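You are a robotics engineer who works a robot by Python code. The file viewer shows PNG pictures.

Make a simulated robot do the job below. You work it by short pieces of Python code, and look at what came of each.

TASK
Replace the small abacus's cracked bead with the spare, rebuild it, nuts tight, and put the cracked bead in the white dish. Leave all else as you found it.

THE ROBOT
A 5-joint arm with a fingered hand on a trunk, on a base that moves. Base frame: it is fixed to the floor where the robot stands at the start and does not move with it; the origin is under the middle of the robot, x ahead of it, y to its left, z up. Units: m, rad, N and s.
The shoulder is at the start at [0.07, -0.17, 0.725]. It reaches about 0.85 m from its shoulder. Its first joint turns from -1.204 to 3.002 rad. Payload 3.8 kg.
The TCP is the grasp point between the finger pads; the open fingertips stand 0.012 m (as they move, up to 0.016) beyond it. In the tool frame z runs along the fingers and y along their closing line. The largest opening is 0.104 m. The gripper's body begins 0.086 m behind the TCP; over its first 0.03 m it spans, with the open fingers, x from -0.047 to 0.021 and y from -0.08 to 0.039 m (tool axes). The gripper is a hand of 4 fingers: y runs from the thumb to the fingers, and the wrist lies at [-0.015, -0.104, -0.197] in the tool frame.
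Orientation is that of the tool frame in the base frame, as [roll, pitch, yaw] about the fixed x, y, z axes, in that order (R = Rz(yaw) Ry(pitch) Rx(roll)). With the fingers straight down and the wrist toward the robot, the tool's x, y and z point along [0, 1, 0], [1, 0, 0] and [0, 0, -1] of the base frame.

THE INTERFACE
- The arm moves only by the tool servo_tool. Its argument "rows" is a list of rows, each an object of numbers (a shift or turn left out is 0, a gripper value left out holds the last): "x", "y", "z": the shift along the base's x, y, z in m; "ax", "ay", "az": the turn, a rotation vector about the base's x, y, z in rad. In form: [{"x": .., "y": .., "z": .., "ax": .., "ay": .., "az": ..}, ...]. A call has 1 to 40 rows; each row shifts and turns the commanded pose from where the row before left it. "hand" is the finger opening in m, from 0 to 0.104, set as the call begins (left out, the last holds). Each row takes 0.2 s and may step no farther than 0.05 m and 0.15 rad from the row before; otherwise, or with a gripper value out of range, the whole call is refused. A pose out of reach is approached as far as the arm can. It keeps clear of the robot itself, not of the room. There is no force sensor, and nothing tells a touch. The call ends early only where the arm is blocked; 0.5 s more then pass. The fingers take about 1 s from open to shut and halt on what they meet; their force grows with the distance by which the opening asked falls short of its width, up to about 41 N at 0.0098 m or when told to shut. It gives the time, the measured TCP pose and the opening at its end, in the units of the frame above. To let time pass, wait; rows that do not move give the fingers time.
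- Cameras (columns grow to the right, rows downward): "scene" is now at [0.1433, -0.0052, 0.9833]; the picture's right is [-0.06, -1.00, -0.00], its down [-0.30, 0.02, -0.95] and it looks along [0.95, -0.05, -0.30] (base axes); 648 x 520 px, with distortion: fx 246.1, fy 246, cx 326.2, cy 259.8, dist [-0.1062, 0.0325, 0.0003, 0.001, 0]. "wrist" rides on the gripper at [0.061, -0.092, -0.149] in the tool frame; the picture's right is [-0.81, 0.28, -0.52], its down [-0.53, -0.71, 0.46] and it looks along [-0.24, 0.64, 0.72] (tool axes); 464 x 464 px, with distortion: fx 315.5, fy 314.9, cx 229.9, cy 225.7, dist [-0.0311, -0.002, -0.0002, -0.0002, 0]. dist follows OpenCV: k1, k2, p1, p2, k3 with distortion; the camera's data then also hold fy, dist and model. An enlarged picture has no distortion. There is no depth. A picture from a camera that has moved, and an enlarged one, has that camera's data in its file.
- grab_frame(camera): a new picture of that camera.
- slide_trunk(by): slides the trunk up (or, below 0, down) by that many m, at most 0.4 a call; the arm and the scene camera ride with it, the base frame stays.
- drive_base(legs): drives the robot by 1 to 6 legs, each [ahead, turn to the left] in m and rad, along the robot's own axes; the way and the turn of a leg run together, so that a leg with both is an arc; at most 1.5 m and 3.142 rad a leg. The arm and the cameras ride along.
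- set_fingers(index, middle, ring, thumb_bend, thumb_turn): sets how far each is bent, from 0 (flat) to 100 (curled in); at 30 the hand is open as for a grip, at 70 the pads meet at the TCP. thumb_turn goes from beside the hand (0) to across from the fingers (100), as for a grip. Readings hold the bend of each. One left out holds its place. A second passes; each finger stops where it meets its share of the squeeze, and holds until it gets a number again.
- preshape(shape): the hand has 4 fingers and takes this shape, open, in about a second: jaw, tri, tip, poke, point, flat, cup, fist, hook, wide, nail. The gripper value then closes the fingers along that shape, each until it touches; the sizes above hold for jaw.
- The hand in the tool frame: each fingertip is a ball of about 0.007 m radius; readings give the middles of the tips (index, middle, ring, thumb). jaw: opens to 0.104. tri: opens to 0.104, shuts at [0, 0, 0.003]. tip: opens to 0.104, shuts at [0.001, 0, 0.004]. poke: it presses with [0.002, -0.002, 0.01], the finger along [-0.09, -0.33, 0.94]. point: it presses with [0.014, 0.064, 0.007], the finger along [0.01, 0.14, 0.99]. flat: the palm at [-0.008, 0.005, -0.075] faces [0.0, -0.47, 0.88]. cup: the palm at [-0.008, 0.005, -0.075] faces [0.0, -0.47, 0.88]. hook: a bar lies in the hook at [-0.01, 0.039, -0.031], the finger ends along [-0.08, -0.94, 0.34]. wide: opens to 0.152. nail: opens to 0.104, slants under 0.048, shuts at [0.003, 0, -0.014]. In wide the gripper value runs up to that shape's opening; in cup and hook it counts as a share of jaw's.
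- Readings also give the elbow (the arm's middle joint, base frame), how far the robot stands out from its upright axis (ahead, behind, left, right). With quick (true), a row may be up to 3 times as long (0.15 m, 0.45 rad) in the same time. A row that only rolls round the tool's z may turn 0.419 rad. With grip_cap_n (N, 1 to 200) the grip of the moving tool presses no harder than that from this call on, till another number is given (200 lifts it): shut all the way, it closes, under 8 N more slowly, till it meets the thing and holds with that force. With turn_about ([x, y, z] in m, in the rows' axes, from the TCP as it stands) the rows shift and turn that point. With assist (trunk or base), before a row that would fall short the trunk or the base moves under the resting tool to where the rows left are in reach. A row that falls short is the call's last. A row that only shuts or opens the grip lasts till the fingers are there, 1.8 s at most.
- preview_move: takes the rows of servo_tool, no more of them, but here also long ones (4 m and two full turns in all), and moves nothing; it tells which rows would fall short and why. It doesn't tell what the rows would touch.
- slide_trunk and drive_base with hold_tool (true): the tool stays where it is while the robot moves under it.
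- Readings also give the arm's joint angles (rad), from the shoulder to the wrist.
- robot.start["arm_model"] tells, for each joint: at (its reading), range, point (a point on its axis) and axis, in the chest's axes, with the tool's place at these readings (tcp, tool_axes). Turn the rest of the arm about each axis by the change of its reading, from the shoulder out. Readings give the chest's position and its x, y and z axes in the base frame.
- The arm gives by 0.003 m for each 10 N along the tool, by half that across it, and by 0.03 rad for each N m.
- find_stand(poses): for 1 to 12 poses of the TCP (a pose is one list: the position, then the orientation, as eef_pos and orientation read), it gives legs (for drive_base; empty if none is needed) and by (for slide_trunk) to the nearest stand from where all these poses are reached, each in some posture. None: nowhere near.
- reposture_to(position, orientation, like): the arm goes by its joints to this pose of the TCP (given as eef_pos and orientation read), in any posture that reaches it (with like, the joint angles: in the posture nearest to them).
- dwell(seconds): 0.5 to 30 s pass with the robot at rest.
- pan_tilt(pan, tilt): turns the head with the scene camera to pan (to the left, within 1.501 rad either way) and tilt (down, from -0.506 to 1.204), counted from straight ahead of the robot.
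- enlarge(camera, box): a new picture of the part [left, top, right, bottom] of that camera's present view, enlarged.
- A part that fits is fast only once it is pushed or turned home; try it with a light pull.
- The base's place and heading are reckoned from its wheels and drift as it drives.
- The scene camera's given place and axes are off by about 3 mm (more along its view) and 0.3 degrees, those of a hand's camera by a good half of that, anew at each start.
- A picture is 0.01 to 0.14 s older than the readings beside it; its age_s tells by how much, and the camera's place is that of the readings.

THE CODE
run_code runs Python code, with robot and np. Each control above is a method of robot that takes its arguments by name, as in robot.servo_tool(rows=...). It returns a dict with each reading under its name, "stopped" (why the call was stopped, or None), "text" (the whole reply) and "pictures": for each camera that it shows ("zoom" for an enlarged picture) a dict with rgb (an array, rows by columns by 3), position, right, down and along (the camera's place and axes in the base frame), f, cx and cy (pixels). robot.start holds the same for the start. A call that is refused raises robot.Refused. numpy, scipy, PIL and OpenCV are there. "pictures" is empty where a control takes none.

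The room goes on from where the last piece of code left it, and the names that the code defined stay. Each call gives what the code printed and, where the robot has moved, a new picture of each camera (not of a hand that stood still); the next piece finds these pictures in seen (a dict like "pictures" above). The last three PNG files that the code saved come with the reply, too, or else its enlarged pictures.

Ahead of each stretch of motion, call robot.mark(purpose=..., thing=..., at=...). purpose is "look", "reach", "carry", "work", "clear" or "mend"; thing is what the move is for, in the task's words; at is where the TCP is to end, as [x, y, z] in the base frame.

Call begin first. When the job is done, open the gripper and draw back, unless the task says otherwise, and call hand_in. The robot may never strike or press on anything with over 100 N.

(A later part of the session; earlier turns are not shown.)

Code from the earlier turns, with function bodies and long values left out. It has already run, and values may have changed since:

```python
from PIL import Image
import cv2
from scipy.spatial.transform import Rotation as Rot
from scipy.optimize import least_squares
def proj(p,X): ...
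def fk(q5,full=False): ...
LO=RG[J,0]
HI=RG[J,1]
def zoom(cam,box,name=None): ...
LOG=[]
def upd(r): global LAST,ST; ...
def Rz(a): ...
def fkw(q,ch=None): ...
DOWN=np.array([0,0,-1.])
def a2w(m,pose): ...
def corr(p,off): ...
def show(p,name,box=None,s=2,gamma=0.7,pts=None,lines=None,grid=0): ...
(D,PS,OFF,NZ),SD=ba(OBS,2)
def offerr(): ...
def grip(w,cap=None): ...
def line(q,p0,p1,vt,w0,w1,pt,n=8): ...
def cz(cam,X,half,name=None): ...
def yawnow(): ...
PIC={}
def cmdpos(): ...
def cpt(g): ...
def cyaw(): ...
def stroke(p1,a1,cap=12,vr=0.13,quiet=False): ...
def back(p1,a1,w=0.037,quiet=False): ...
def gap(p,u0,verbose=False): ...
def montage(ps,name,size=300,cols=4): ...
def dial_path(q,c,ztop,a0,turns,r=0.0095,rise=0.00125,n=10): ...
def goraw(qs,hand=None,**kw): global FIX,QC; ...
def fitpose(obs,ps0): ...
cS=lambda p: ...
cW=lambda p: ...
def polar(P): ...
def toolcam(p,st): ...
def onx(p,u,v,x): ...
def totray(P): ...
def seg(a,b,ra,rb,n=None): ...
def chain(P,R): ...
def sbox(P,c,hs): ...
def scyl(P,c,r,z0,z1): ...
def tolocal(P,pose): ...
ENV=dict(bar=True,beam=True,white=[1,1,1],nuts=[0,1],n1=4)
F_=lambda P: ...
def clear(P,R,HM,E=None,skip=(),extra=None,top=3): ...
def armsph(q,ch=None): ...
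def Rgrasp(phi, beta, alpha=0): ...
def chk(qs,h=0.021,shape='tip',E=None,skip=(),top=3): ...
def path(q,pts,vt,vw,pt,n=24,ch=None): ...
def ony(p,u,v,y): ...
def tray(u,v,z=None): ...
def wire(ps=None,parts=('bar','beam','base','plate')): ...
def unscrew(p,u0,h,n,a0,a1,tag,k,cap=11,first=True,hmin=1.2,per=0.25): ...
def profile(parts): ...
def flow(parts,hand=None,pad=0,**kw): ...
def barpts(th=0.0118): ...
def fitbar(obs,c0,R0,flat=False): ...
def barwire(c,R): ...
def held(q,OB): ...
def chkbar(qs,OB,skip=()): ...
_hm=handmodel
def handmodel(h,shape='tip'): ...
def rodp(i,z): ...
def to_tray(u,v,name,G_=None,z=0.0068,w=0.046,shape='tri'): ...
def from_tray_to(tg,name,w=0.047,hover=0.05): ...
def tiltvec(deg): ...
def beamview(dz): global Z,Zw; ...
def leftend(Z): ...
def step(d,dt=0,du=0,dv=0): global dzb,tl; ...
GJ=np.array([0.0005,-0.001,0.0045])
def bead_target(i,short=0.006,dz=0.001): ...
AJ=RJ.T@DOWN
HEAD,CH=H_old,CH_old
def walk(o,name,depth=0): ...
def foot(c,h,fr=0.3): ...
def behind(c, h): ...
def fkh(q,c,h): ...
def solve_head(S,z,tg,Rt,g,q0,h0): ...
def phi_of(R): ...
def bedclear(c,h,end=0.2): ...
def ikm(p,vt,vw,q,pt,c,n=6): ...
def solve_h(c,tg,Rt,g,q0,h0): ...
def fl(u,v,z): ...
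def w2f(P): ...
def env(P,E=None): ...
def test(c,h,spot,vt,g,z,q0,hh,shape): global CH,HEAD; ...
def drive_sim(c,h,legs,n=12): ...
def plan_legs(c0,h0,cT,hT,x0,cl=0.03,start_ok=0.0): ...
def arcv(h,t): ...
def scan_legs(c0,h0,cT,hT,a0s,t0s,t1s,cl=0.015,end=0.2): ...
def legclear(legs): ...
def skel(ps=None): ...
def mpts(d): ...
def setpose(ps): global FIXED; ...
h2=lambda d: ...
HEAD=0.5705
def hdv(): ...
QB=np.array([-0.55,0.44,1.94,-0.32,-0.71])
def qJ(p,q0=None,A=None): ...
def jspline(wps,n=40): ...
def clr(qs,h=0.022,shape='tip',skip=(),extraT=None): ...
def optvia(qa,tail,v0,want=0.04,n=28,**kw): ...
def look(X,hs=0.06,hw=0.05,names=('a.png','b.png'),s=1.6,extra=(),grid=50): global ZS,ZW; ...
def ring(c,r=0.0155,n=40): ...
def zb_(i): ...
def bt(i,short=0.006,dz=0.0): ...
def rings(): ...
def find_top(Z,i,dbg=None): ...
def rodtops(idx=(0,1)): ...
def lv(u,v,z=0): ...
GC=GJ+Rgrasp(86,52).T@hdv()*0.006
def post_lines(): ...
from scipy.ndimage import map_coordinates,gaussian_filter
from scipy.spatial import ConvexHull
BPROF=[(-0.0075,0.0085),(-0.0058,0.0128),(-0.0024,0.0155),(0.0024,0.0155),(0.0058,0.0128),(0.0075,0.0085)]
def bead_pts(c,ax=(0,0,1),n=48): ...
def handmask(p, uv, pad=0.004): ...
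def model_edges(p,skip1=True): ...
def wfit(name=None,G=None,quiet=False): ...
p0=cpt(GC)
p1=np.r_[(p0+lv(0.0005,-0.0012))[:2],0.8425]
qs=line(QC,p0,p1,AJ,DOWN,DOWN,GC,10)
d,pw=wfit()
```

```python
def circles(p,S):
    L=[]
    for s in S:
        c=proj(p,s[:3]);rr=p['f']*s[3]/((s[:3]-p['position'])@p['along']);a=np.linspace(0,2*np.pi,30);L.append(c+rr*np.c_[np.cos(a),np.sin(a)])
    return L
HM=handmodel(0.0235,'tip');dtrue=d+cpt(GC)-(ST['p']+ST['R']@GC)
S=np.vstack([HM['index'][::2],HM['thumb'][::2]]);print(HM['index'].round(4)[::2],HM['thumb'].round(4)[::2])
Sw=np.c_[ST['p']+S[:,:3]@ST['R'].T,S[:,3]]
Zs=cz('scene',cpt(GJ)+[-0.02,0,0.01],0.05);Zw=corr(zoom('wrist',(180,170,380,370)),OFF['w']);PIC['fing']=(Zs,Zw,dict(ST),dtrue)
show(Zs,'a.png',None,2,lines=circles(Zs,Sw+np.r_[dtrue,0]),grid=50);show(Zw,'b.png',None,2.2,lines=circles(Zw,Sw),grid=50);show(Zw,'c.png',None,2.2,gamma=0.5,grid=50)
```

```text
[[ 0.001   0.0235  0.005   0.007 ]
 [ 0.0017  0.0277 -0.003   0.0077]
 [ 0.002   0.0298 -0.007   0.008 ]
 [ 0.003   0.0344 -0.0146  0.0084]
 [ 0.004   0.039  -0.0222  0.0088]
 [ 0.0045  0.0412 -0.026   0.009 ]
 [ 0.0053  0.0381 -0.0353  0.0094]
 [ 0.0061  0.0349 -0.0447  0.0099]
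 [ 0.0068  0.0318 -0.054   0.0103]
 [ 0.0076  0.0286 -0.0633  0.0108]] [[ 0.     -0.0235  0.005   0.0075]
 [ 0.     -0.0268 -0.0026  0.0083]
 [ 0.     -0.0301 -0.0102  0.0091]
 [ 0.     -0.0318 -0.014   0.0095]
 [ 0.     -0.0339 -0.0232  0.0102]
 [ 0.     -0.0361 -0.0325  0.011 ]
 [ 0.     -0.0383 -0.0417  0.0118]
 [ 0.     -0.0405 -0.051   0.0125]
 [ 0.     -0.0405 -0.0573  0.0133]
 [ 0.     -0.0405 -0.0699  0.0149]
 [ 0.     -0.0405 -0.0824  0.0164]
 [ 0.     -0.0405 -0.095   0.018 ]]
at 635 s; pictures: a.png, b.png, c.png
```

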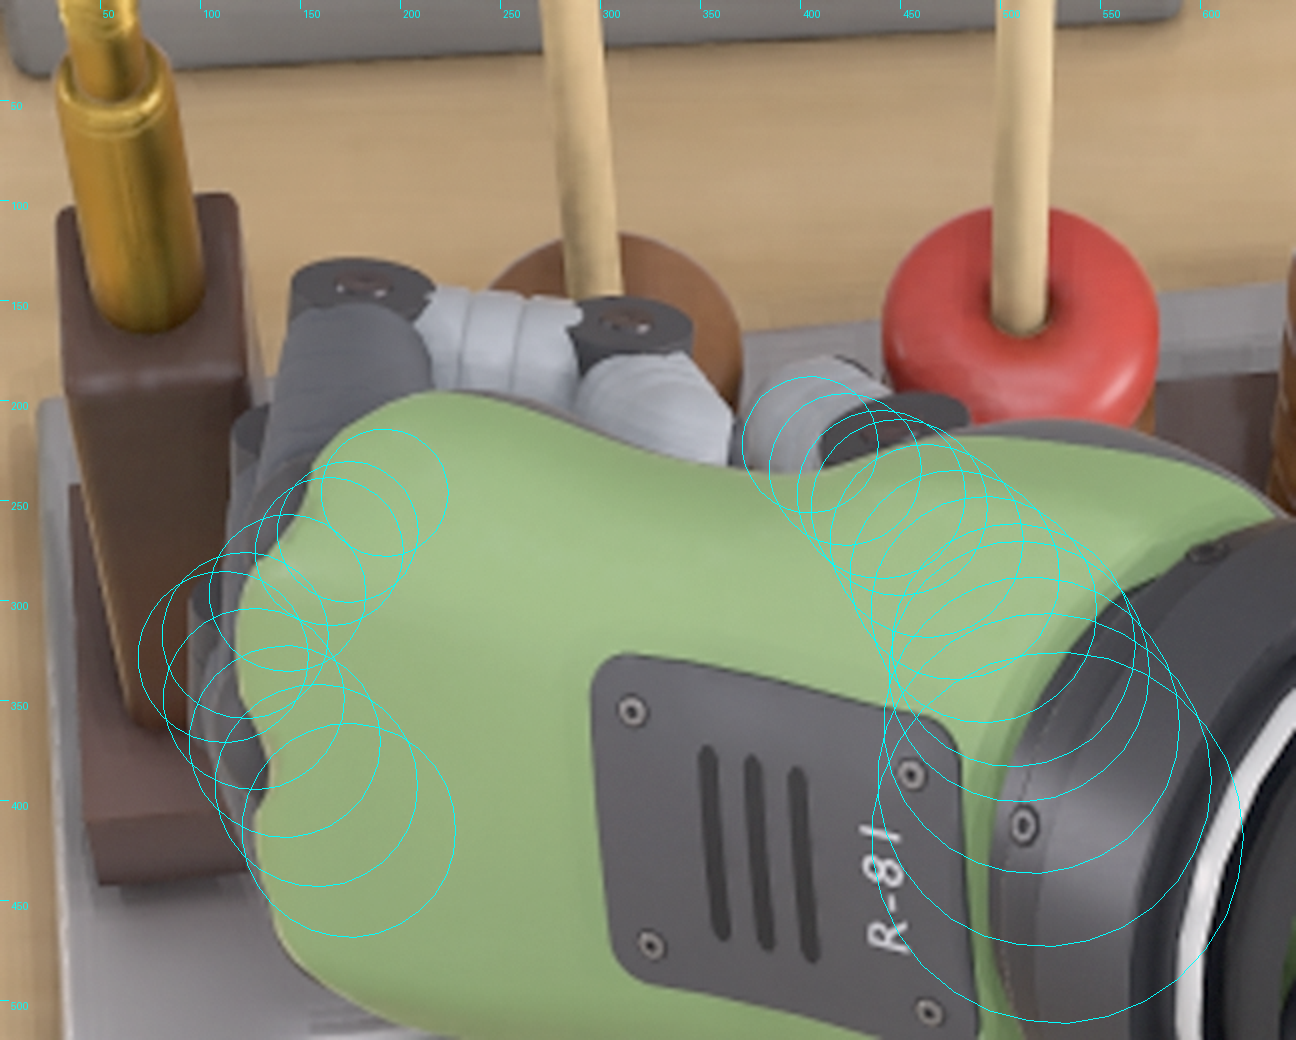

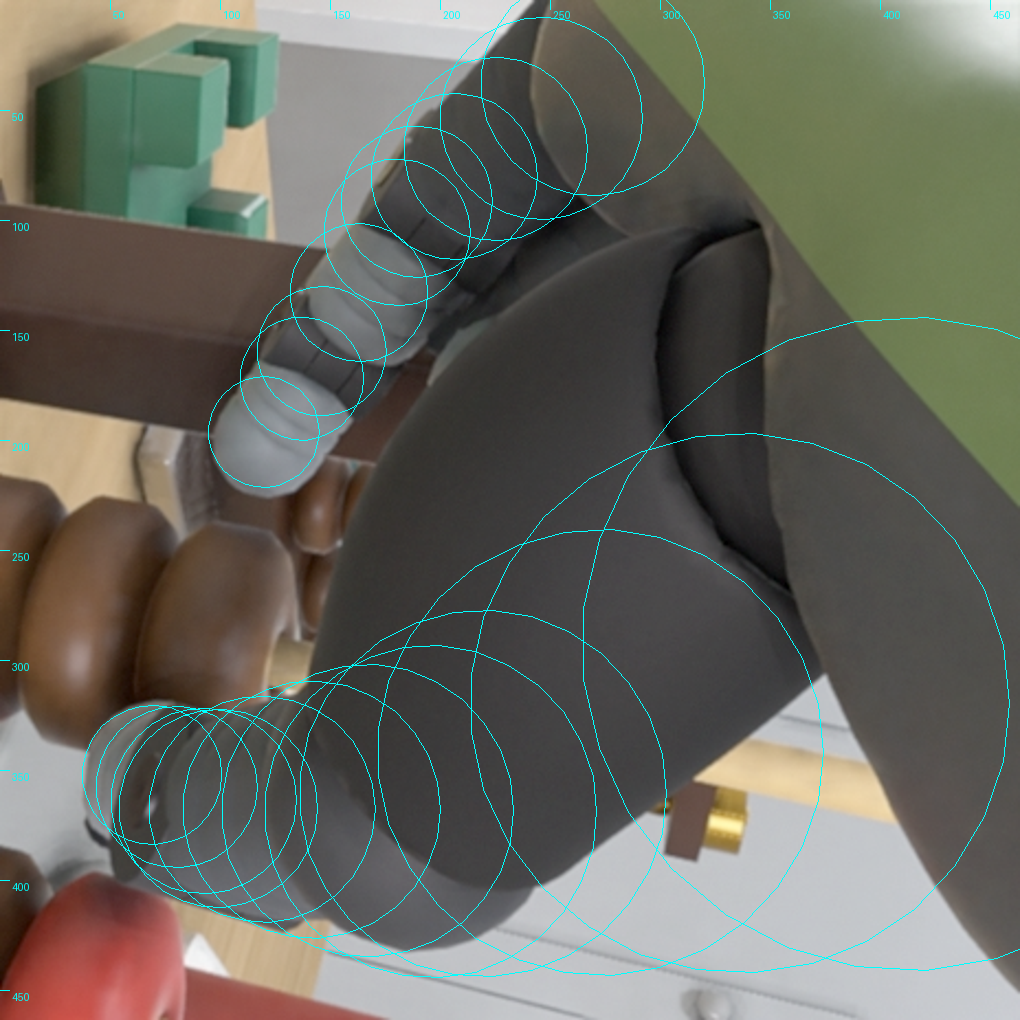

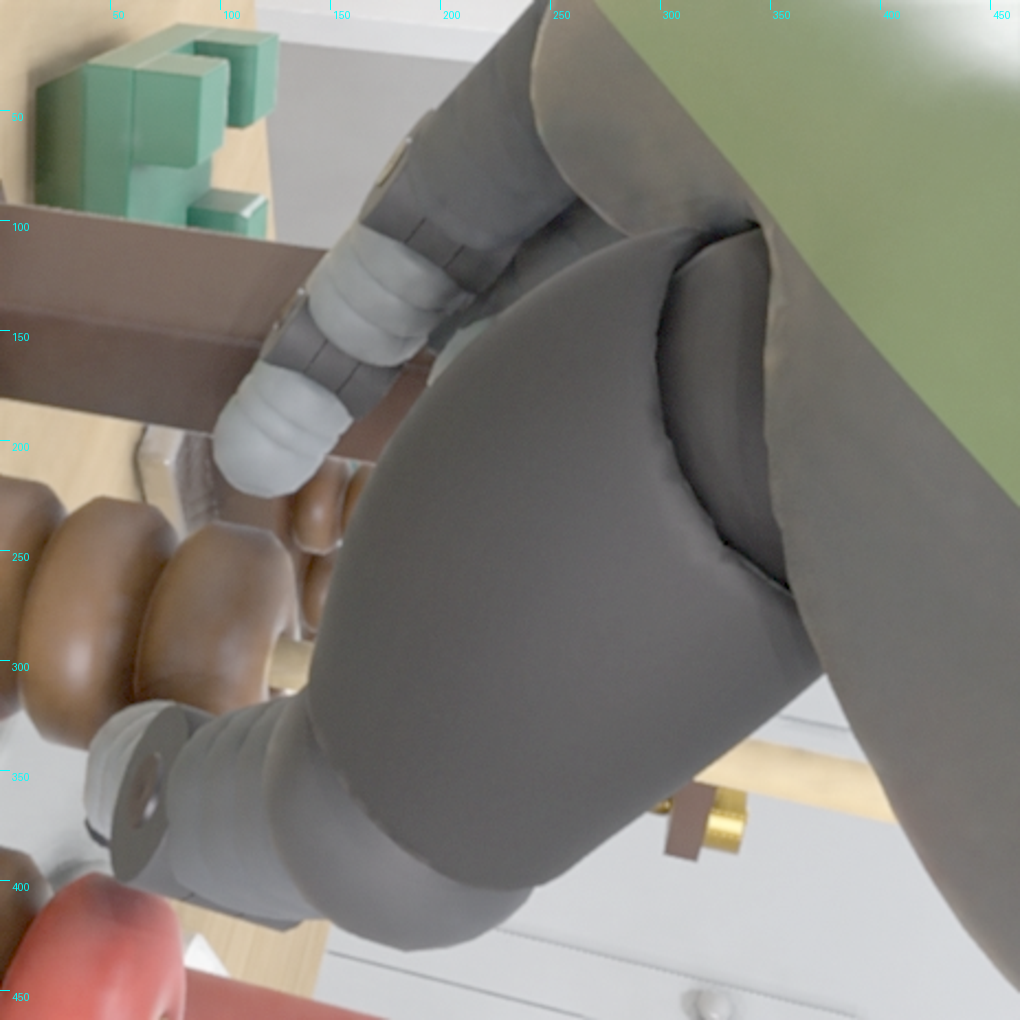

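```python
_hm_old=_hm
def _hm(h,shape='tip'):
    M=_hm_old(h,shape);d_=h-0.0235
    M['index']=np.array(chain([(0.0005,h,0.004),(0.002,h+0.006-d_*.1,-0.009),(0.004,0.0368+d_*.5,-0.028),(0.008,0.027,-0.068)],[.007,.0076,.0088,.011]))
    M['thumb']=np.array(chain([(0,-h,0.003),(0,-h-0.0062+d_*.1,-0.010),(0,-0.0385-d_*.6,-0.048),(0,-0.040-d_*.2,-0.095)],[.0072,.0084,.012,.018]))
    return M
GP=np.array([0.0004,-0.0003,0.0034])
def beadsd(P,c):
    r=np.linalg.norm(P[:,:2]-c[:2],axis=1);z=np.abs(P[:,2]-c[2]);q=np.stack([r,z],1)
    pr=np.array([(0.0155,0),(0.0155,0.0024),(0.0128,0.0058),(0.0085,0.0075),(0,0.0075)]);d=np.full(len(P),9.)
    for a,b in zip(pr[:-1],pr[1:]):
        t=np.clip((q-a)@(b-a)/((b-a)@(b-a)),0,1);d=np.minimum(d,np.linalg.norm(q-a-t[:,None]*(b-a),axis=1))
    return d
def gaps(P,R,h,i):
    HM=handmodel(h,'tip');out={}
    for f in ('index','thumb'):
        S=HM[f];W=P+S[:,:3]@R.T;r=S[:,3];o=env(W)
        out[f[0]+'_own']=(beadsd(W,rodp(0,zb_(i)))-r).min()
        if f=='thumb': out['t_st2']=min((beadsd(W,rodp(1,zb_(k)))-r).min() for k in range(4))
        else: out['i_post']=(o['postL']-r).min()
        out[f[0]+'_base']=(o['base']+0.0005-r).min()
    return {k:round(v*1000,1) for k,v in out.items() if v<0.006}
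for i in (3,1):
  for beta in (52,58):
    for phi in (89,86,83,80,77):
        R=Rgrasp(phi,beta);hd=R[:,2]*[1,1,0];hd/=np.linalg.norm(hd)
        print(i,beta,phi,[gaps(rodp(0,zb_(i))-hd*s-R@GP,R,0.0232,i) for s in (0.0,)])
```

```text
3 52 89 [{'i_own': np.float64(1.0), 'i_post': np.float64(0.2), 't_own': np.float64(0.2), 't_st2': np.float64(-2.2)}]
3 52 86 [{'i_own': np.float64(1.0), 'i_post': np.float64(-1.1), 't_own': np.float64(0.2), 't_st2': np.float64(-1.6)}]
3 52 83 [{'i_own': np.float64(1.0), 'i_post': np.float64(-2.7), 't_own': np.float64(0.2), 't_st2': np.float64(-0.8)}]
3 52 80 [{'i_own': np.float64(1.0), 'i_post': np.float64(-4.3), 't_own': np.float64(0.2), 't_st2': np.float64(0.1)}]
3 52 77 [{'i_own': np.float64(1.0), 'i_post': np.float64(-5.5), 't_own': np.float64(0.2), 't_st2': np.float64(0.9)}]
3 58 89 [{'i_own': np.float64(1.0), 'i_post': np.float64(0.6), 't_own': np.float64(0.2), 't_st2': np.float64(-2.3)}]
3 58 86 [{'i_own': np.float64(1.0), 'i_post': np.float64(-0.8), 't_own': np.float64(0.2), 't_st2': np.float64(-1.6)}]
3 58 83 [{'i_own': np.float64(1.0), 'i_post': np.float64(-2.1), 't_own': np.float64(0.2), 't_st2': np.float64(-0.7)}]
3 58 80 [{'i_own': np.float64(1.0), 'i_post': np.float64(-3.9), 't_own': np.float64(0.2), 't_st2': np.float64(0.2)}]
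3 58 77 [{'i_own': np.float64(1.0), 'i_post': np.float64(-5.4), 't_own': np.float64(0.2), 't_st2': np.float64(1.0)}]
1 52 89 [{'i_own': np.float64(1.0), 'i_post': np.float64(0.2), 't_own': np.float64(0.2), 't_st2': np.float64(-2.8)}]
1 52 86 [{'i_own': np.float64(1.0), 'i_post': np.float64(-1.1), 't_own': np.float64(0.2), 't_st2': np.float64(-1.6)}]
1 52 83 [{'i_own': np.float64(1.0), 'i_post': np.float64(-2.7), 't_own': np.float64(0.2), 't_st2': np.float64(-0.8)}]
1 52 80 [{'i_own': np.float64(1.0), 'i_post': np.float64(-4.3), 't_own': np.float64(0.2), 't_st2': np.float64(0.1)}]
1 52 77 [{'i_own': np.float64(1.0), 'i_post': np.float64(-5.5), 't_own': np.float64(0.2), 't_st2': np.float64(0.9)}]
1 58 89 [{'i_own': np.float64(1.0), 'i_post': np.float64(0.6), 't_own': np.float64(0.2), 't_st2': np.float64(-2.3)}]
1 58 86 [{'i_own': np.float64(1.0), 'i_post': np.float64(-0.8), 't_own': np.float64(0.2), 't_st2': np.float64(-1.6)}]
1 58 83 [{'i_own': np.float64(1.0), 'i_post': np.float64(-2.1), 't_own': np.float64(0.2), 't_st2': np.float64(-0.7)}]
1 58 80 [{'i_own': np.float64(1.0), 'i_post': np.float64(-3.9), 't_own': np.float64(0.2), 't_st2': np.float64(0.2)}]
1 58 77 [{'i_own': np.float64(1.0), 'i_post': np.float64(-5.4), 't_own': np.float64(0.2), 't_st2': np.float64(1.0)}]
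at 635 s; pictures: none, as the robot has not moved
```

```python
for i in (3,1):
    for phi in (88.5,86,83.5):
        R=Rgrasp(phi,52);hd=R[:,2]*[1,1,0];hd/=np.linalg.norm(hd)
        for s,h in ((0.002,0.0228),(0.003,0.0227),(0.004,0.0225)):
            g=gaps(rodp(0,zb_(i))-hd*s-R@GP,R,h,i);print(i,phi,s,{k:float(v) for k,v in g.items()})
for al in (-3,0,3):
  for be in (48,52,56):
    A=Rgrasp(86,be,al).T@DOWN;q=qJ(bt(3),A=A);q0_=qJ(bt(0),A=A);print(al,be,round(phi_of(fkw(q)[1]),1),round(phi_of(fkw(q0_)[1]),1),[round(phi_of(fkw(qJ(bt(3)+[0,0,z],q,A))[1]),1) for z in (0.03,0.06,0.08,0.1)])
```

```text
3 88.5 0.002 {'i_own': 0.7, 'i_post': 1.3, 't_own': -0.1, 't_st2': -1.2}
3 88.5 0.003 {'i_own': 0.6, 'i_post': 1.9, 't_own': -0.1, 't_st2': -0.7}
3 88.5 0.004 {'i_own': 0.6, 'i_post': 2.5, 't_own': -0.1, 't_st2': -0.1}
3 86 0.002 {'i_own': 0.7, 'i_post': 0.0, 't_own': -0.1, 't_st2': -0.4}
3 86 0.003 {'i_own': 0.6, 'i_post': 0.6, 't_own': -0.1, 't_st2': 0.1}
3 86 0.004 {'i_own': 0.6, 'i_post': 1.4, 't_own': -0.1, 't_st2': 0.7}
3 83.5 0.002 {'i_own': 0.7, 'i_post': -1.2, 't_own': -0.1, 't_st2': 0.4}
3 83.5 0.003 {'i_own': 0.6, 'i_post': -0.7, 't_own': -0.1, 't_st2': 1.0}
3 83.5 0.004 {'i_own': 0.6, 'i_post': -0.1, 't_own': -0.1, 't_st2': 1.7}
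1 88.5 0.002 {'i_own': 0.7, 'i_post': 1.3, 't_own': -0.1, 't_st2': -1.2}
1 88.5 0.003 {'i_own': 0.6, 'i_post': 1.9, 't_own': -0.1, 't_st2': -0.7}
1 88.5 0.004 {'i_own': 0.6, 'i_post': 2.5, 't_own': -0.1, 't_st2': -0.1}
1 86 0.002 {'i_own': 0.7, 'i_post': 0.0, 't_own': -0.1, 't_st2': -0.4}
1 86 0.003 {'i_own': 0.6, 'i_post': 0.6, 't_own': -0.1, 't_st2': 0.1}
1 86 0.004 {'i_own': 0.6, 'i_post': 1.4, 't_own': -0.1, 't_st2': 0.7}
1 83.5 0.002 {'i_own': 0.7, 'i_post': -1.2, 't_own': -0.1, 't_st2': 0.4}
1 83.5 0.003 {'i_own': 0.6, 'i_post': -0.7, 't_own': -0.1, 't_st2': 1.0}
1 83.5 0.004 {'i_own': 0.6, 'i_post': -0.1, 't_own': -0.1, 't_st2': 1.7}
Traceback (most recent call last):
  File "code137", line 8, in <module>
    A=Rgrasp(86,be,al).T@DOWN;q=qJ(bt(3),A=A);q0_=qJ(bt(0),A=A);print(al,be,round(phi_of(fkw(q)[1]),1),round(phi_of(fkw(q0_)[1]),1),[round(phi_of(fkw(qJ(bt(3)+[0,0,z],q,A))[1]),1) for z in (0.03,0.06,0.08,0.1)])
                                                                                                                                                      ~~^^^^^^^^^^^^^^^^^^^
  File "code121", line 5, in qJ
    q,e=ik(np.array(p),AJ if A is None else A,DOWN,QB if q0 is None else q0,GJ);assert e<1e-4,(e,q);return q
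                                                                                       ^^^^^^
AssertionError: (0.0038466007005703707, array([-0.6843,  0.9546,  2.2763, -0.4928, -0.2109]))
at 635 s; pictures: none, as the robot has not moved
```

```python
def att(R):
    # phi, beta, alpha of the tool (degrees)
    M=Rz(-PS[1][2])@R;y=M[:,1];phi=np.arctan2(y[1],y[0]);al=-np.arcsin(y[2])
    hd=np.array([np.sin(phi),-np.cos(phi),0]);z=M[:,2];be=np.arctan2(z@hd,-z[2]/np.cos(al));return np.degrees([phi,be,al])
print(att(Rgrasp(86,52,0)),att(Rgrasp(80,47,3)))
def ikw(p,want,wts,q0,G):
    want=np.array(want,float);wts=np.array(wts,float)
    def f(q):
        P,R=fkw(q);return np.r_[(P+R@G-p)*3000,(att(R)-want)*wts]
    r=least_squares(f,np.clip(q0,LO+0.03,HI-0.03),bounds=(LO+0.02,HI-0.02),xtol=1e-10,ftol=1e-10)
    P,R=fkw(r.x);e=np.linalg.norm(P+R@G-p);assert e<2e-4,(e,r.x);return r.x
for i in (3,2,1,0):
    q=ikw(rodp(0,zb_(i))-hdv()*0.003,(86,52,0),(3,0.5,1),QB,GP);print(i,q.round(2),att(fkw(q)[1]).round(1),{k:float(v) for k,v in gaps(*fkw(q),0.0227,i).items()},[c for c in chk([q],0.0227,top=8) if c[1]=='curl'])
q=QB
for z in (0.85,0.87,0.89,0.91,0.93,0.945):
    q=ikw(rodp(0,z)-hdv()*0.003,(88,51,0),(0.15,1,1),q,GP);print(z,q.round(2),att(fkw(q)[1]).round(1))
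```

```text
[86. 52. -0.] [77.805  47.0392  2.0455]
3 [-0.55  0.47  1.99 -0.41 -0.63] [86.1 49.6  0.1] {'i_own': 0.7, 'i_post': 0.4, 't_own': -0.1, 't_st2': 0.1} [(3.4, 'curl', 'rod1', 0)]
2 [-0.54  0.43  1.93 -0.36 -0.67] [86.1 50.1  0. ] {'i_own': 0.7, 'i_post': 0.5, 't_own': -0.1, 't_st2': 0.1} [(3.7, 'curl', 'rod1', 0)]
1 [-0.52  0.4   1.87 -0.31 -0.71] [86.  50.6  0. ] {'i_own': 0.7, 'i_post': 0.5, 't_own': -0.1, 't_st2': 0.1} [(-2.6, 'curl', 'stack1', 0), (4.1, 'curl', 'rod1', 0)]
0 [-0.51  0.37  1.8  -0.25 -0.74] [86.  51.1 -0. ] {'i_own': 0.6, 'i_post': 0.6, 'i_base': 0.0, 't_own': -0.1, 't_st2': 0.1, 't_base': 0.9} [(-8.1, 'curl', 'stack1', 0), (4.4, 'curl', 'rod1', 0)]
0.85 [-0.57  0.5   2.01 -0.39 -0.63] [87.9 51.  -0. ]
0.87 [-0.59  0.56  2.08 -0.44 -0.58] [89. 51.  0.]
0.89 [-0.61  0.63  2.14 -0.47 -0.52] [90.4 50.9  0. ]
0.91 [-0.64  0.73  2.2  -0.49 -0.44] [92.6 50.8  0.1]
0.93 [-0.67  0.87  2.25 -0.51 -0.34] [95.5 50.1  0.8]
0.945 [-0.65  0.9   2.32 -0.63 -0.29] [92.8 49.1  1.9]
at 635 s; pictures: none, as the robot has not moved
```

```python
def L1(u,v,z): return rodp(0,z/1000)+lv(u/1000,v/1000)
def wline(q,p0,p1,a0,a1,wts,G,n=6):
    out=[]
    for s in np.linspace(0,1,n+1)[1:]:
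        q=ikw(np.array(p0)*(1-s)+np.array(p1)*s,np.array(a0)*(1-s)+np.array(a1)*s,wts,q,G);out.append(q)
    return out
def catt(): return att(fkw(QC)[1])
def truegaps(d,h,i): P,R=fkw(QC);return {k:float(v) for k,v in gaps(P+d,R,h,i).items()}
d,_=wfit(G=GP)
tgt=L1(-0.7,-1.8,840.0);A3=(87.8,51,0)
qs=wline(QC,cpt(GP),tgt-d-hdv()*0.003,catt(),A3,(2,0.7,1),GP,4);print(att(fkw(qs[-1])[1]))
robot.mark(purpose='mend',thing='top brown bead',at=[float(v) for v in fkw(qs[-1])[0]])
flow([(qs,0.003)],hand=0.0298,pad=3);print(LAST['opening'],LAST['fingertips'])
d,_=wfit(G=GP);print(rodtops()[0])
qs=wline(QC,cpt(GP),tgt-d,catt(),A3,(2,0.7,1),GP,3)
P,R=fkw(qs[-1]);print({k:float(v) for k,v in gaps(P+d,R,0.0228,3).items()})
look(tgt,0.05,0.04,extra=rings())
```

```text
true G rel rod1 (u,v,z) [ -1.4 -11.5 841.5] true-cmd (u,v,z) [-2.4 -1.5 -1.8] rot [ 4.4 -0.2 -0.4] {np.str_('b2'): (18, -0.55), np.str_('b3'): (9, 0.37), np.str_('post'): (8, -1.07), np.str_('r2'): (32, 0.08), np.str_('t2'): (6, 0.35)}
[87.7962 51.0315 -0.0027]
t 636.7 n 6 stop None p [ 0.7561 -0.0242  0.8437] err [-0.6 -0.6 -0.5] bend [59.0, 93.0, 95.0, 59.0, 100.0] tip [0.0, 0.0208, 0.0033]
0.0292 [[0.0, 0.0208, 0.0033], [-0.0095, -0.0041, -0.0472], [-0.0248, -0.0064, -0.0555], [0.0005, -0.0227, 0.0026]]
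true G rel rod1 (u,v,z) [  0.5  -6.5 839.7] true-cmd (u,v,z) [-1.  -3.1 -2. ] rot [-3.6 -0.1  0. ] {np.str_('b2'): (14, -0.33), np.str_('b3'): (10, 0.04), np.str_('post'): (4, -0.03), np.str_('r2'): (32, 0.05), np.str_('t2'): (6, 0.06)}
[(array([-0.0467,  3.7438]), np.float64(5.894723336094434)), (array([1.1142, 0.2174]), np.float64(5.911255154462033))]
{'i_own': 1.3, 'i_post': 0.3, 't_own': -0.7, 't_st2': -0.6}
at 637 s; pictures: scene, wrist, a.png, b.png
```

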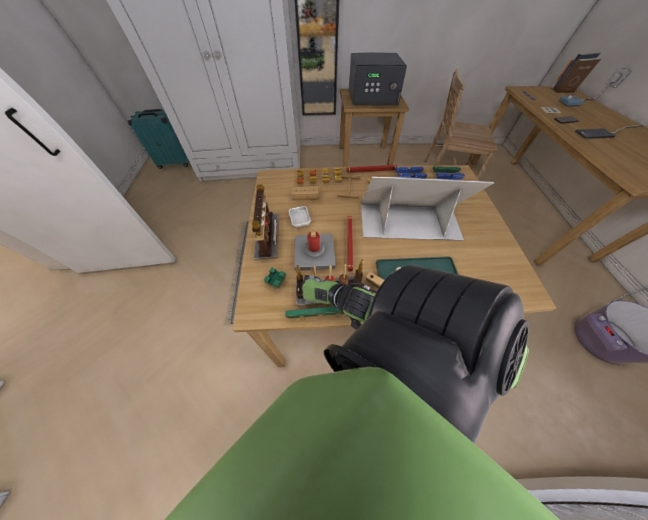

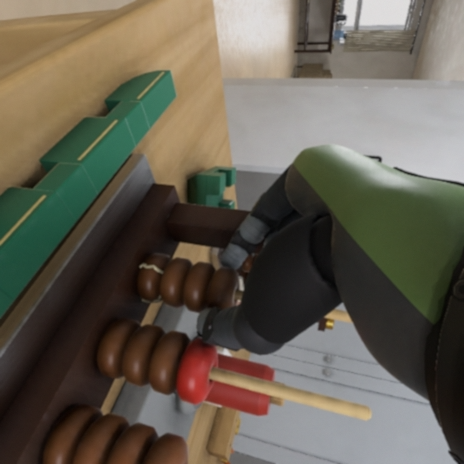

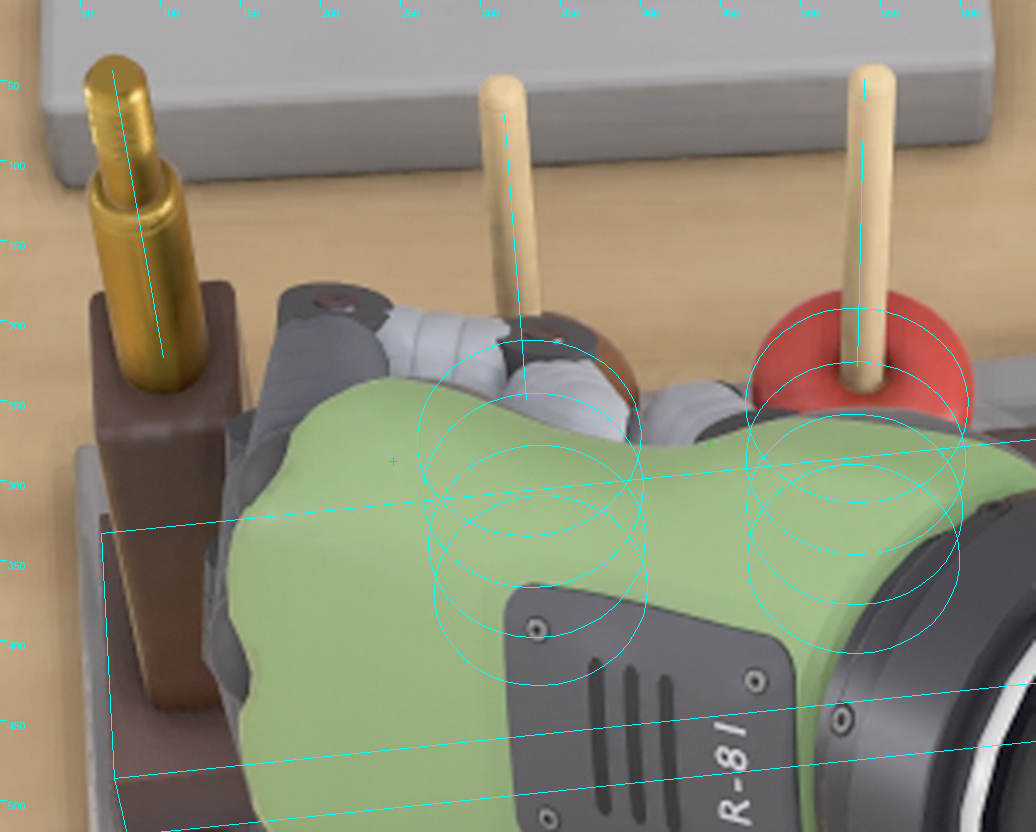

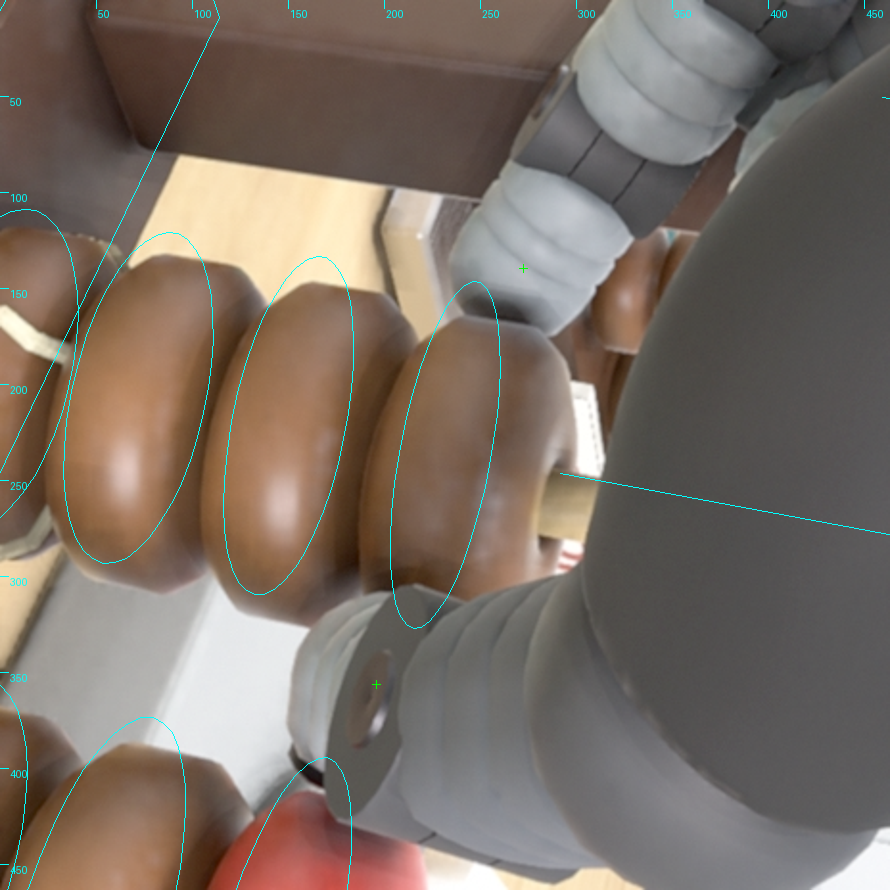

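```python
robot.mark(purpose='mend',thing='top brown bead',at=[float(v) for v in fkw(QC)[0]+lv(0,-0.004)])
grip(0,1.5);print(rodtops()[0]);d,_=wfit(G=GP)
p0=cpt(GP);qs=wline(QC,p0,p0+lv(-0.0005,-0.0045,0.001),catt(),A3,(2,0.7,1),GP,3)
flow([(qs,0.002)]);print(LAST['opening'],LAST['fingertips'])
print(rodtops()[0]);d,_=wfit(G=GP)
look(tgt,0.05,0.04,extra=rings())
```

```text
t 637.5 grip 0 stop None p [ 0.7561 -0.0237  0.8432] op 0.0278 bend [59.0, 94.0, 96.0, 60.0, 100.0] tips [0.0, 0.0208, 0.0033] [-0.0006, -0.0214, 0.0029]
[(array([-1.6719,  3.7058]), np.float64(5.8947937542353115)), (array([0.9615, 0.3601]), np.float64(5.854536459924025))]
true G rel rod1 (u,v,z) [ -0.1  -7.2 841. ] true-cmd (u,v,z) [-1.6 -3.9 -0.8] rot [-3.5 -0.1 -0.1] {np.str_('b2'): (14, -0.42), np.str_('b3'): (10, 0.07), np.str_('post'): (4, -0.09), np.str_('r2'): (32, 0.03), np.str_('t2'): (6, 0.05)}
t 638.3 n 3 stop None p [ 0.7527 -0.0243  0.8452] err [ 0.4 -1.8 -0. ] bend [59.0, 95.0, 97.0, 60.0, 100.0] tip [0.001, 0.0213, 0.0039]
0.0283 [[0.001, 0.0213, 0.0039], [-0.0088, -0.0043, -0.0505], [-0.0259, -0.0066, -0.058], [-0.0006, -0.0214, 0.0029]]
[(array([-1.6614, -3.632 ]), np.float64(5.949973892320184)), (array([0.875 , 0.1086]), np.float64(5.909959942679762))]
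true G rel rod1 (u,v,z) [  2.5  -9.5 841.7] true-cmd (u,v,z) [ 1.5 -1.7 -1.1] rot [-2.7 -0.1 -0. ] {np.str_('b2'): (16, -0.43), np.str_('b3'): (10, 0.05), np.str_('post'): (4, -0.03), np.str_('r2'): (32, 0.01), np.str_('t2'): (6, 0.12)}
at 638 s; pictures: scene, wrist, a.png, b.png
```

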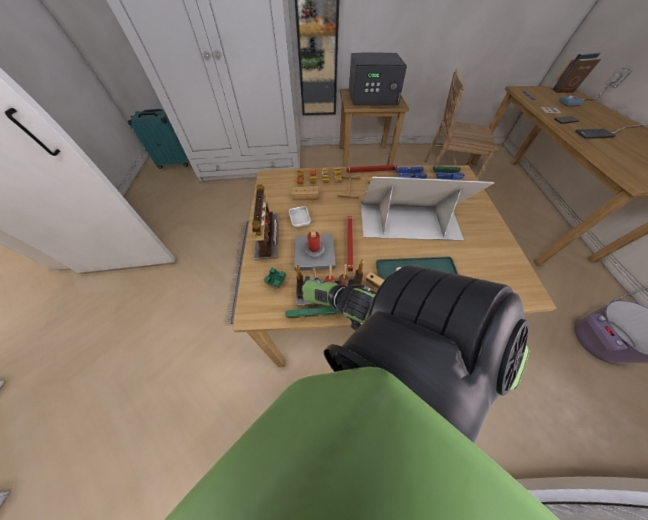

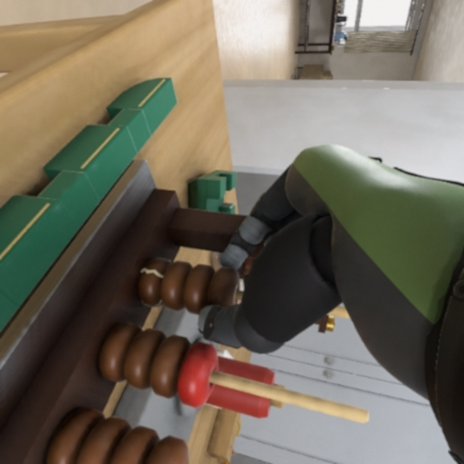

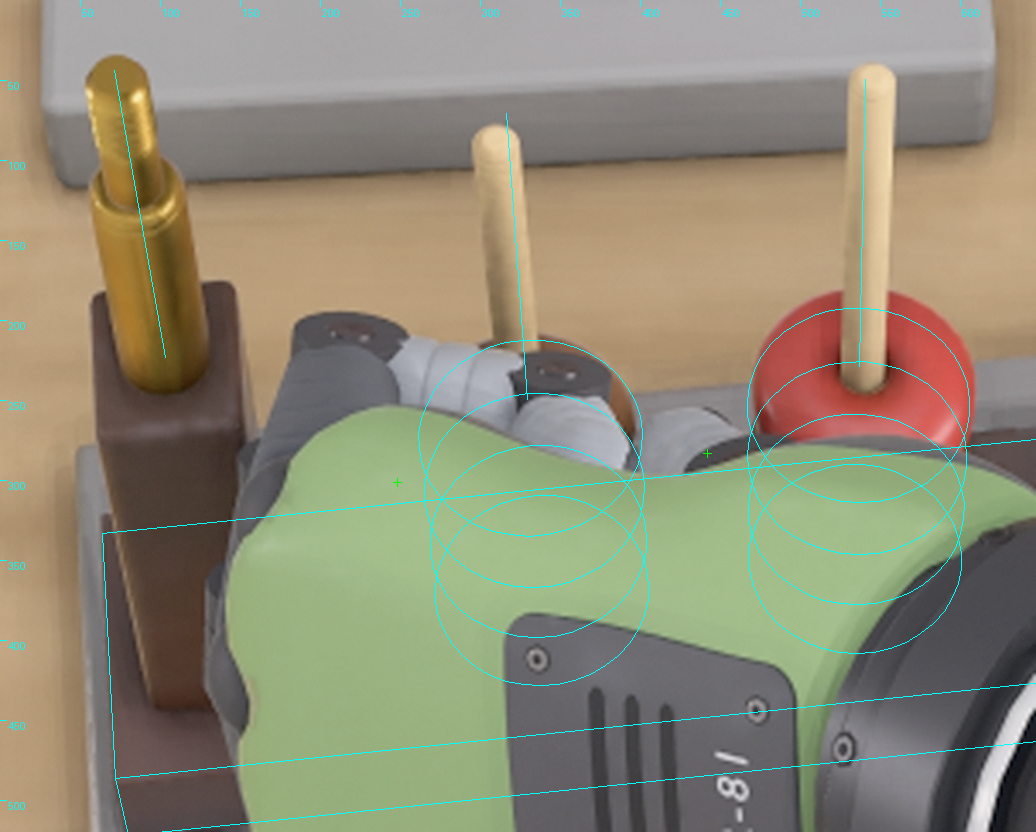

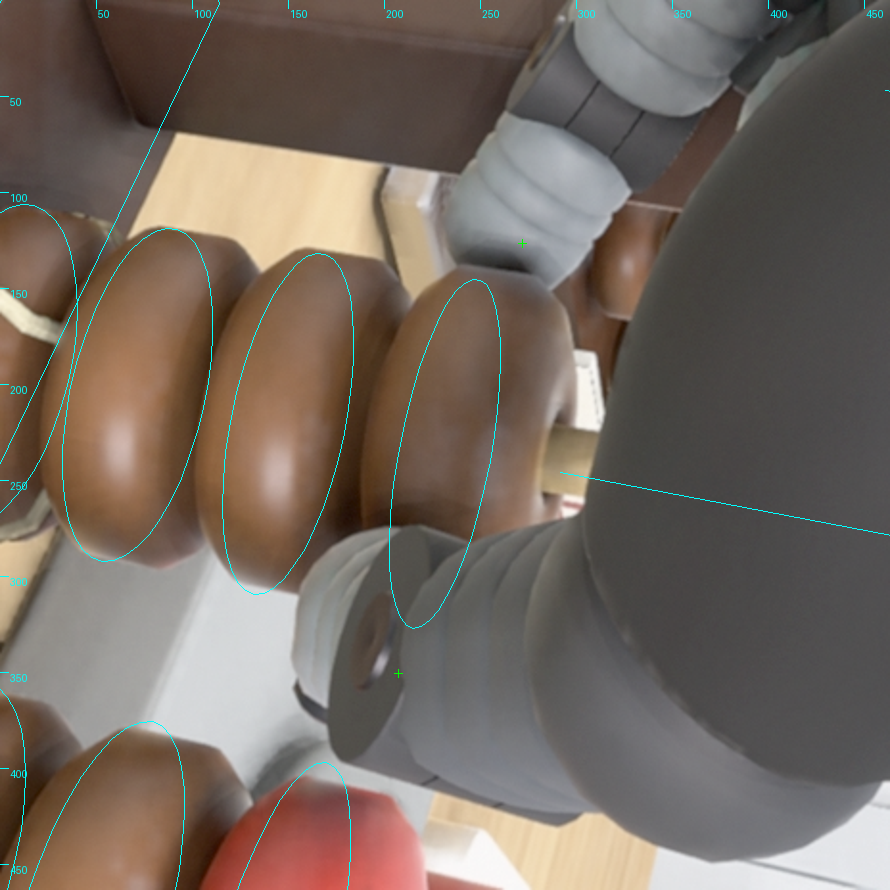

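```python
a=rodtops()[0];Za=corr(zoom('wrist',(180,230,280,330)),OFF['w'])
r=upd(robot.dwell(seconds=3));print(r['time'],r['opening'],r['fingertips'],ST['p'])
b=rodtops()[0];Zb=corr(zoom('wrist',(180,230,280,330)),OFF['w']);print(a,b)
Image.fromarray(np.hstack([Za['rgb'],Zb['rgb']])).save('a.png')
```

```text
641.3 0.0284 [[0.001, 0.0213, 0.0039], [-0.0088, -0.0043, -0.0505], [-0.0259, -0.0066, -0.058], [-0.0006, -0.0214, 0.0029]] [ 0.7529 -0.0243  0.8452]
[(array([-1.6614, -3.632 ]), np.float64(5.949973892320184)), (array([0.875 , 0.1086]), np.float64(5.909959942679762))] [(array([-1.7403, -3.4841]), np.float64(6.062859897907984)), (array([0.8819, 0.2473]), np.float64(5.852711549320844))]
at 641 s; pictures: scene, wrist, a.png
```

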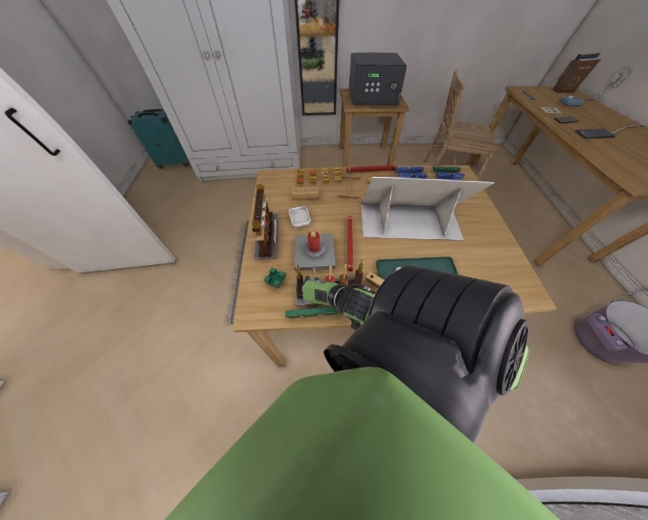

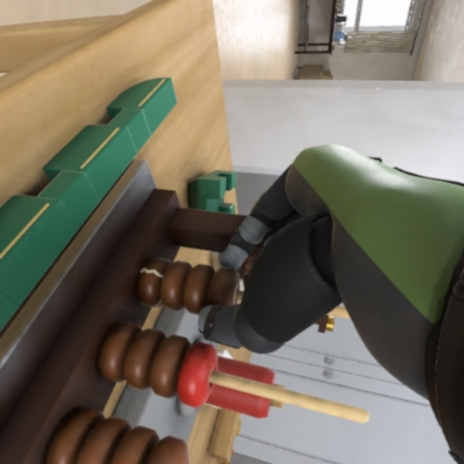

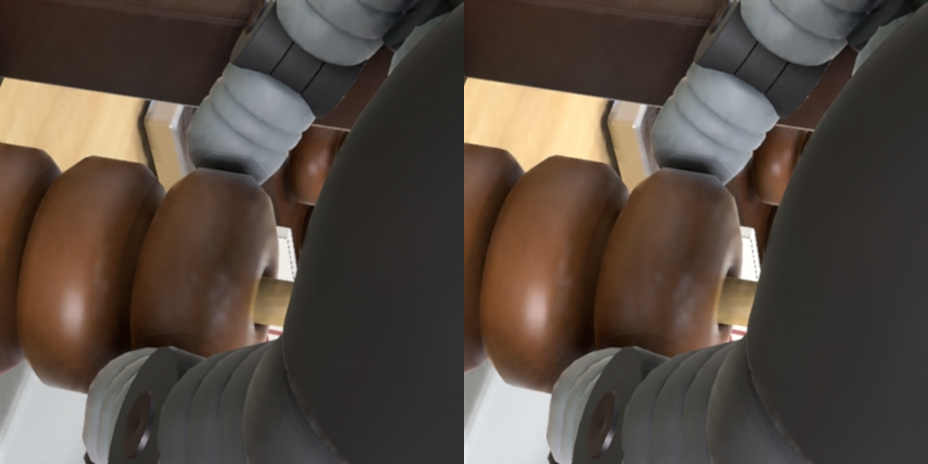

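```python
def liftline(p1,n=8,phi=None):
    a=catt();z=p1[2];ph=np.interp(z,[0.79,0.85,0.87,0.89,0.91,0.93,0.95],[86,87.8,89,90.4,92.3,94,93]) if phi is None else phi
    return wline(QC,cpt(GP),p1,a,(ph,np.interp(z,[0.9,0.95],[51,49.5]),0),(0.4,1,1),GP,n)
p0=cpt(GP);qs=liftline(p0+lv(0.0006,0.0018,0.043));print(att(fkw(qs[-1])[1]))
robot.mark(purpose='carry',thing='top brown bead',at=[float(v) for v in fkw(qs[-1])[0]])
flow([(qs,0.008)]);print(LAST['opening'],LAST['fingertips']);ENV['n1']=3
print(rodtops()[0]);d,_=wfit(G=GP)
look(cpt(GP),0.05,0.05)
```

```text
[90.7116 50.8602  0.0616]
t 643.5 n 6 stop None p [ 0.7534 -0.0224  0.8871] err [-0.6  1.  -1.1] bend [59.0, 95.0, 97.0, 60.0, 100.0] tip [0.001, 0.0213, 0.0039]
0.0284 [[0.001, 0.0213, 0.0039], [-0.0088, -0.0043, -0.0505], [-0.0259, -0.0066, -0.058], [-0.0006, -0.0214, 0.0029]]
[(array([-1.2511, -0.0511]), np.float64(6.062787295937283)), (array([0.8962, 0.1691]), np.float64(5.966233652256386))]
true G rel rod1 (u,v,z) [ -0.8  -9.3 883.7] true-cmd (u,v,z) [-2.4 -3.3 -2. ] rot [-2.2 -0.1  0.1] {np.str_('b2'): (31, 0.01), np.str_('b3'): (16, -0.25), np.str_('post'): (10, 0.02), np.str_('r2'): (32, -0.1), np.str_('r3'): (2, -0.1), np.str_('t2'): (6, -0.08)}
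at 644 s; pictures: scene, wrist, a.png, b.png
```

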